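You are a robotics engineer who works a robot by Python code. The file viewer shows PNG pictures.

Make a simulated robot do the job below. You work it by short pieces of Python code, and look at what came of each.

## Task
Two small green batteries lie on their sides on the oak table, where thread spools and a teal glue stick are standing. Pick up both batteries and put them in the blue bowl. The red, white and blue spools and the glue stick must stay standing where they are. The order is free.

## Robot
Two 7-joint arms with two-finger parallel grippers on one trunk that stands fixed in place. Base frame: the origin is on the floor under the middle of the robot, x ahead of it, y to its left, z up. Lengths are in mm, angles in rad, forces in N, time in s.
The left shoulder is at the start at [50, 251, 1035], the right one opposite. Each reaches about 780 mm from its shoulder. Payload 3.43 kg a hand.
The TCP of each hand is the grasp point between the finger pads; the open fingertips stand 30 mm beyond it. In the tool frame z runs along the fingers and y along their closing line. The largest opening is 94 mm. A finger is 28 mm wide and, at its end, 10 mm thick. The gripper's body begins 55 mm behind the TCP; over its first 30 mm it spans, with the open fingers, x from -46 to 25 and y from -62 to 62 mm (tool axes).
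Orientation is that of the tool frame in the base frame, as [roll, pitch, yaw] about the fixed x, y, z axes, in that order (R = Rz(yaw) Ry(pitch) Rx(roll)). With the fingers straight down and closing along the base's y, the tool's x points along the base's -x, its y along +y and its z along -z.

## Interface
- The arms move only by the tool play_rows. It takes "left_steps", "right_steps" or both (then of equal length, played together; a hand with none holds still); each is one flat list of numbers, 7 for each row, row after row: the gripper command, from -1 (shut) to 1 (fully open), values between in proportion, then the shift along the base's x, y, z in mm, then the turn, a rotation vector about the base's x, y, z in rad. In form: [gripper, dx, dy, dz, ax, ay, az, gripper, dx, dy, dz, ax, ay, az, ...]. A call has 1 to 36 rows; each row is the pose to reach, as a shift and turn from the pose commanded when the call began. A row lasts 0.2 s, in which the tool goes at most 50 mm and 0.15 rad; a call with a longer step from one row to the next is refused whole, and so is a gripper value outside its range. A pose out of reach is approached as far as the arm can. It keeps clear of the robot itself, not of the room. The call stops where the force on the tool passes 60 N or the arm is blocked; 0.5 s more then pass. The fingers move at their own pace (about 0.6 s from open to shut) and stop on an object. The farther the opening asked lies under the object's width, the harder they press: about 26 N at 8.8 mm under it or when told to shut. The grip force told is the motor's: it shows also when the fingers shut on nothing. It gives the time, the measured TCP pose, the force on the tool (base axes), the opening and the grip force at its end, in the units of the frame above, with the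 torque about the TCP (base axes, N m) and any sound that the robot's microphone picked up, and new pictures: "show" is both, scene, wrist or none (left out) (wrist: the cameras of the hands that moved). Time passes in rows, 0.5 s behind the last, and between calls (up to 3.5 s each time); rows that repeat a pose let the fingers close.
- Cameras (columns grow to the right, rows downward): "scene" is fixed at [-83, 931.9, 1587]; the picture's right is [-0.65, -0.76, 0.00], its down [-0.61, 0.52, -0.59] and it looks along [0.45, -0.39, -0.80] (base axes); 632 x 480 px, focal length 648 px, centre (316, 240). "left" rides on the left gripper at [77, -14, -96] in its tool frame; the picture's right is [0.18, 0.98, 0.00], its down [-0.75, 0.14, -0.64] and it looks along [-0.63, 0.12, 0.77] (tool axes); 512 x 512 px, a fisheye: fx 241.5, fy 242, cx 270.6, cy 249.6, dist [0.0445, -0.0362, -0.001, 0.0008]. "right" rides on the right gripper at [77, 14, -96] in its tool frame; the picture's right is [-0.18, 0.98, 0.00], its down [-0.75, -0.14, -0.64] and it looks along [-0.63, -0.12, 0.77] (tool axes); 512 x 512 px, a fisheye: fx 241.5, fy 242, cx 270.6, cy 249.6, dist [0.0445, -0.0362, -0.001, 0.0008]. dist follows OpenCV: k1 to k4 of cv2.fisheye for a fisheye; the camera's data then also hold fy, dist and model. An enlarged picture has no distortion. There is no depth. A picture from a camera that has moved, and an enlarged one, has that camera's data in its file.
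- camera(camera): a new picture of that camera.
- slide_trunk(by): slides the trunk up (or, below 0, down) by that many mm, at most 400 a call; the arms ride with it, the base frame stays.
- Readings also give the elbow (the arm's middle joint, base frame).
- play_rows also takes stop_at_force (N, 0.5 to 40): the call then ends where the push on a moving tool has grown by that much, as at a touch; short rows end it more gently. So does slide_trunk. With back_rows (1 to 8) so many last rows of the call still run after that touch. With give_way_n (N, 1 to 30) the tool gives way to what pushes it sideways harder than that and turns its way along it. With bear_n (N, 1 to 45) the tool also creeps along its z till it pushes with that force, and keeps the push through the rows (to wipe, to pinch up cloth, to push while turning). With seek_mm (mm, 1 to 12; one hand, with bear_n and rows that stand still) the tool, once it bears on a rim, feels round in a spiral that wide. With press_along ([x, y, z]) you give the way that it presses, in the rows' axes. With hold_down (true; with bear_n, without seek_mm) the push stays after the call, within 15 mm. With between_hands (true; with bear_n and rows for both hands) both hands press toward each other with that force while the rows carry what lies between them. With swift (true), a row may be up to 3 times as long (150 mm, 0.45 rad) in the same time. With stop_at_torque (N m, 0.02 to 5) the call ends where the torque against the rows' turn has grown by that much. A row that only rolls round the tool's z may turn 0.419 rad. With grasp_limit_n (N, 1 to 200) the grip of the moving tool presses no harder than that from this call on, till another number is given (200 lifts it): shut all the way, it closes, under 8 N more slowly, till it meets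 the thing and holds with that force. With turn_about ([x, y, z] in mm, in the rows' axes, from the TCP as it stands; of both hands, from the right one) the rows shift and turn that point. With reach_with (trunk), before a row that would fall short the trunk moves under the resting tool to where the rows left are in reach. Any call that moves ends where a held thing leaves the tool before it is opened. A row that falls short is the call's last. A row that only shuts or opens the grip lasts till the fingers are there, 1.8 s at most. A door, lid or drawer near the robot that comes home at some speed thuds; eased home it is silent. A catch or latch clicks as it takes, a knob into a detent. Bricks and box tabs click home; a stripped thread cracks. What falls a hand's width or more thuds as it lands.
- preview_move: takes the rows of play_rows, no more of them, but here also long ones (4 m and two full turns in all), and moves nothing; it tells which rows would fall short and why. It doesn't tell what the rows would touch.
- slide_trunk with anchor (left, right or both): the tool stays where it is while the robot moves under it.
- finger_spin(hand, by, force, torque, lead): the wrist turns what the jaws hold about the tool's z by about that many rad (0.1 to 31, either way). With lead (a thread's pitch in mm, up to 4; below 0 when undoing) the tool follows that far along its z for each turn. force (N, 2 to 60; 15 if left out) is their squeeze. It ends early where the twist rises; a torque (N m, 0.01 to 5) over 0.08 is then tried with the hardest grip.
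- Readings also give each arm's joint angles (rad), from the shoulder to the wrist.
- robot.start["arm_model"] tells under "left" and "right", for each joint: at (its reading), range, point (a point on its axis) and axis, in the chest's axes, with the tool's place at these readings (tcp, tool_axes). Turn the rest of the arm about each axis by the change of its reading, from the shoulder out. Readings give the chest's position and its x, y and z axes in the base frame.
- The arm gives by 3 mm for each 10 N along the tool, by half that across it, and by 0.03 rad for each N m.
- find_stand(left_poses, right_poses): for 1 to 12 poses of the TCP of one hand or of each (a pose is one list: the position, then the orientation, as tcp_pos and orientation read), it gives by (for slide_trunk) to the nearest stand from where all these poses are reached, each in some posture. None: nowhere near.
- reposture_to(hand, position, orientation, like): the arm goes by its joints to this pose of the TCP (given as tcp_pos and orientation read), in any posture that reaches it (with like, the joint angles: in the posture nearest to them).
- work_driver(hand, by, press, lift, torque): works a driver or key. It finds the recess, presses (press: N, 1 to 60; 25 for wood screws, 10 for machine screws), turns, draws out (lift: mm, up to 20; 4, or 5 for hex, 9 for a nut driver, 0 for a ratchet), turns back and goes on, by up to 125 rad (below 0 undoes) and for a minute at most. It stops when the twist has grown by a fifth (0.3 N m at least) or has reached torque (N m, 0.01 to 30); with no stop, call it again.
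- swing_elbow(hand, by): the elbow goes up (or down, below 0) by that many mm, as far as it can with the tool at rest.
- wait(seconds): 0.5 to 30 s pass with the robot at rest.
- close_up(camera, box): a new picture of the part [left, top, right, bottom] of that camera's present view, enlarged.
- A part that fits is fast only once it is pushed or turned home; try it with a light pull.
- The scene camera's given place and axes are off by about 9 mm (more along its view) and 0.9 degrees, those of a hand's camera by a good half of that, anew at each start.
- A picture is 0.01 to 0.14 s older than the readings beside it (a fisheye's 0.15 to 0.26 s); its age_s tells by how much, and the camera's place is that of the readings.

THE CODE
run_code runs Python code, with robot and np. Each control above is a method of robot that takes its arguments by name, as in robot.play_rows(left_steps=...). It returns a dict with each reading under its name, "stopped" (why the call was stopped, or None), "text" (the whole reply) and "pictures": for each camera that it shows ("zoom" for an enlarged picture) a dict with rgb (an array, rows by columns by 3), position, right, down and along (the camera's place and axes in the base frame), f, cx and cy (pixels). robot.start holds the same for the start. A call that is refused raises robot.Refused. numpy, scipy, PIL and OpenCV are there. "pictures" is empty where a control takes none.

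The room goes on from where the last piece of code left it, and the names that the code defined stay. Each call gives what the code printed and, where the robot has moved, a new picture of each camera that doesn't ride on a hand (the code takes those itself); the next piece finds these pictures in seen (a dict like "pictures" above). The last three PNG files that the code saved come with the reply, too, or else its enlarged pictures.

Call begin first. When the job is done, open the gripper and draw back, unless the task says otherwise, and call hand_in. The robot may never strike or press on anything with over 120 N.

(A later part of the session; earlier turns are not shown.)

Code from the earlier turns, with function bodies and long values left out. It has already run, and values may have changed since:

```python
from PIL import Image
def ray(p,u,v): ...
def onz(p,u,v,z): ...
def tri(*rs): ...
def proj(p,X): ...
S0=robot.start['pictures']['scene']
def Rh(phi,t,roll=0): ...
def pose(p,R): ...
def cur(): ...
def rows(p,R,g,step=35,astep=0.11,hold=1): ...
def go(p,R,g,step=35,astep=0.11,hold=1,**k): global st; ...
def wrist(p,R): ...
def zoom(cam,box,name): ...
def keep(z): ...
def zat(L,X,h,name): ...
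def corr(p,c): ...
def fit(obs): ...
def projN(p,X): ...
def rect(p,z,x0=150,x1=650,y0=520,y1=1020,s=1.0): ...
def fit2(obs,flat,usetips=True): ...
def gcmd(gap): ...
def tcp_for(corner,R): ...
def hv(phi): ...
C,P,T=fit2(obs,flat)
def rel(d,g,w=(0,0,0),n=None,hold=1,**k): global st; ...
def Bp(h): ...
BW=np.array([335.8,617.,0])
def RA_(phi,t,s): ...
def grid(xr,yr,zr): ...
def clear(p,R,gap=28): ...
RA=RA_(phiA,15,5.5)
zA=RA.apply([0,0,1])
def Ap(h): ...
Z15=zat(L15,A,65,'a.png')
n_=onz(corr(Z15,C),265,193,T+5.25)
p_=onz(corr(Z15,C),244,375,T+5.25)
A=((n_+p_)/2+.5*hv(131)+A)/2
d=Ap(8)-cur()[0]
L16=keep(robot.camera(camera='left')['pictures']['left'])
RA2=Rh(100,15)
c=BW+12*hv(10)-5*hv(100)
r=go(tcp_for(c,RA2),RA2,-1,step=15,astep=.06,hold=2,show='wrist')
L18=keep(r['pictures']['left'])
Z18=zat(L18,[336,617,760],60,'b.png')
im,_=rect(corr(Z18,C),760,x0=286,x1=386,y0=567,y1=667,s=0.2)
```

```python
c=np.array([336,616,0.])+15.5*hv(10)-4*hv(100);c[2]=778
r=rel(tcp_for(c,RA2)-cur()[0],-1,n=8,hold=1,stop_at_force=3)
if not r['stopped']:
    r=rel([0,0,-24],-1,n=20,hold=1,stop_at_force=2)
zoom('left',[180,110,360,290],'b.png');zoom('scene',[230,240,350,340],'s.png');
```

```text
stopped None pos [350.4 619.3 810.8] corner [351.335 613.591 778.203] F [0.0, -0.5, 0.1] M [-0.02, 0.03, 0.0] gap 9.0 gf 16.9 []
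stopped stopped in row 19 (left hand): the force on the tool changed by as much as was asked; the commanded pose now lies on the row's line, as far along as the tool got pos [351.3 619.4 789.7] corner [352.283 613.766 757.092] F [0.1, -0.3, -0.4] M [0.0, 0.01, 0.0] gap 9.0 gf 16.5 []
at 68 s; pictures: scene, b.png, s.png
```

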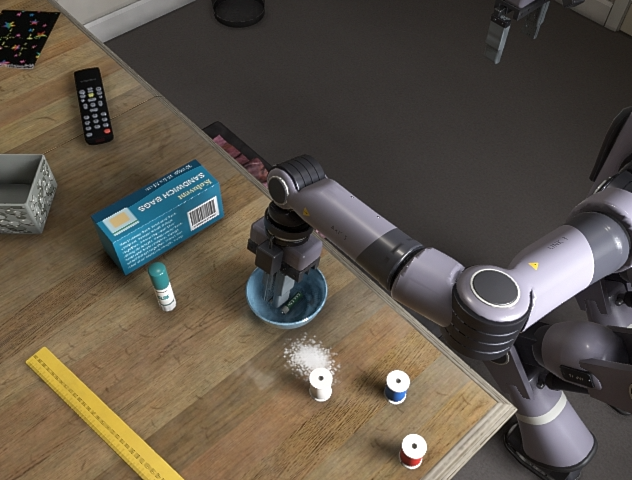

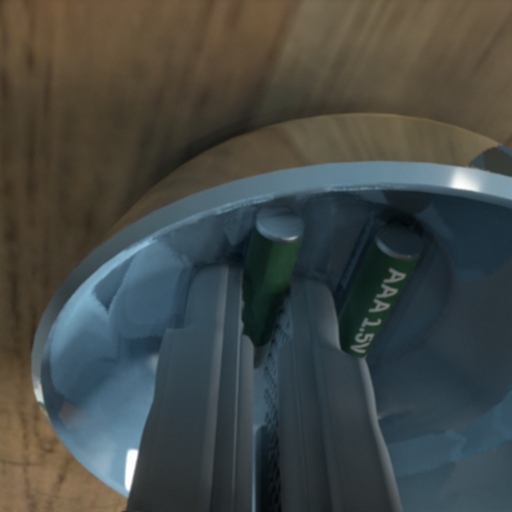

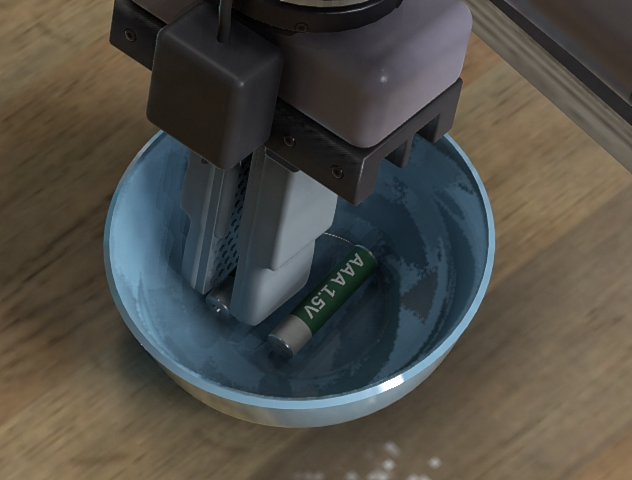

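```python
r=rel([-1,0,2],-1,n=1,hold=1)
r=rel([0,0,0],gcmd(15),n=1,hold=4)
r=rel([0,0,20],gcmd(15),n=4,hold=0)
r=rel([0,0,110],gcmd(15),n=6,hold=2,show='wrist')
L19=keep(r['pictures']['left']);Z19=zat(L19,[336,617,760],60,'b.png')
r=go([340,450,1020],Rh(45,10),1,step=30,hold=2)
st=robot.wait(seconds=2)
SF=robot.camera(camera='scene')['pictures']['scene']
zoom('scene',[120,230,450,479],'s.png')
df=np.abs(SF['rgb'].astype(int)-S0['rgb'].astype(int)).max(-1);Image.fromarray(np.clip(df*3,0,255).astype('uint8')).save('d.png')
```

```text
stopped None pos [350.2 619.7 792.3] corner [351.135 613.991 759.703] F [-0.7, 0.1, 0.8] M [0.02, 0.01, -0.01] gap 9.0 gf 16.8 []
stopped None pos [351.4 619.3 792.3] corner [352.383 613.666 759.692] F [-0.2, 1.8, 1.1] M [-0.01, 0.0, 0.01] gap 15.0 gf 0.0 []
stopped None pos [349.1 618.6 811.8] corner [350.094 612.902 779.203] F [-0.6, -0.5, -0.1] M [-0.02, -0.01, 0.0] gap 15.1 gf 0.1 []
stopped None pos [349.9 619.1 921.5] corner [350.835 613.391 888.903] F [-0.2, -0.8, 0.0] M [-0.05, -0.02, -0.01] gap 15.1 gf 0.1 []
stopped None pos [339.4, 450.4, 1019.1] err [-0.6  0.4 -0.9] aerr [ 0.077 -0.204 -0.062] F [0.4, -0.1, 0.2] gap 93.8 gf 0.1 elbow [59.6, 497.4, 1102.5] chest [-0.6, -0.1, 934.3] q [0.072, 2.145, 0.391, 1.684, 2.07, -1.813, 1.059]
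at 77 s; pictures: scene, b.png, s.png, d.png
```

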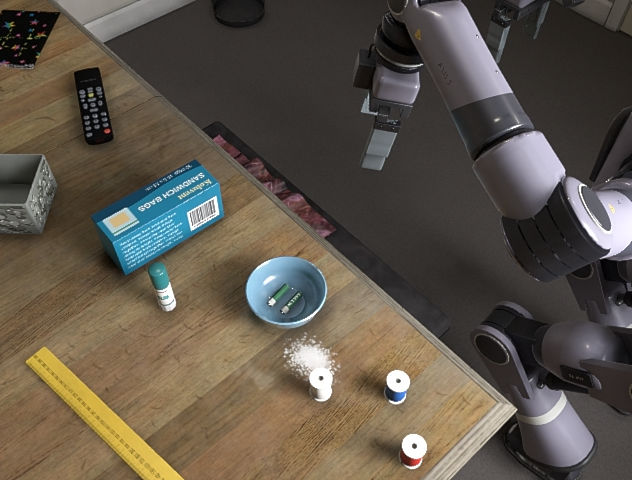

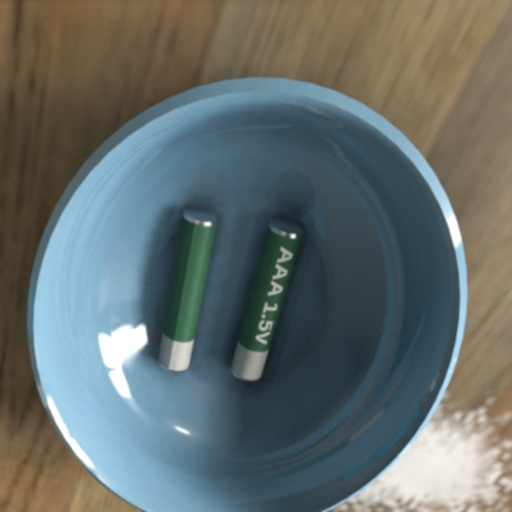

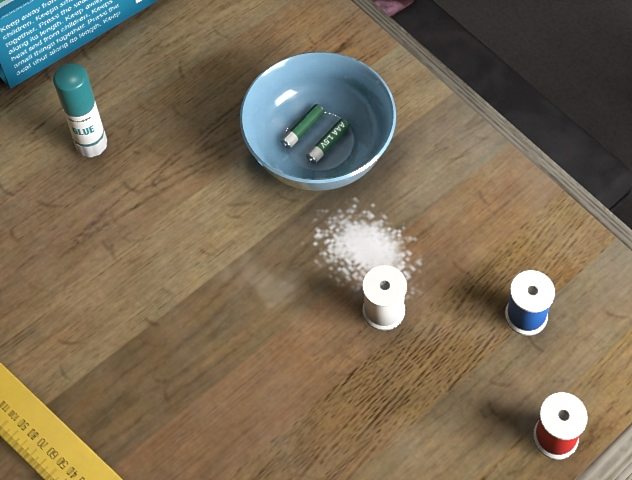

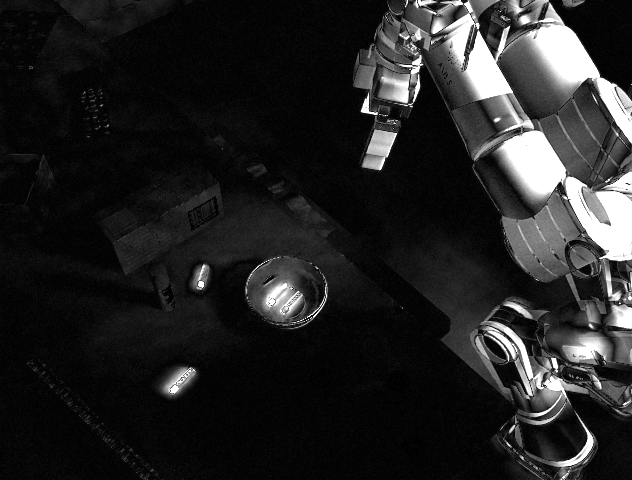

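Request:
hand_in()

```text
Handed in.
```

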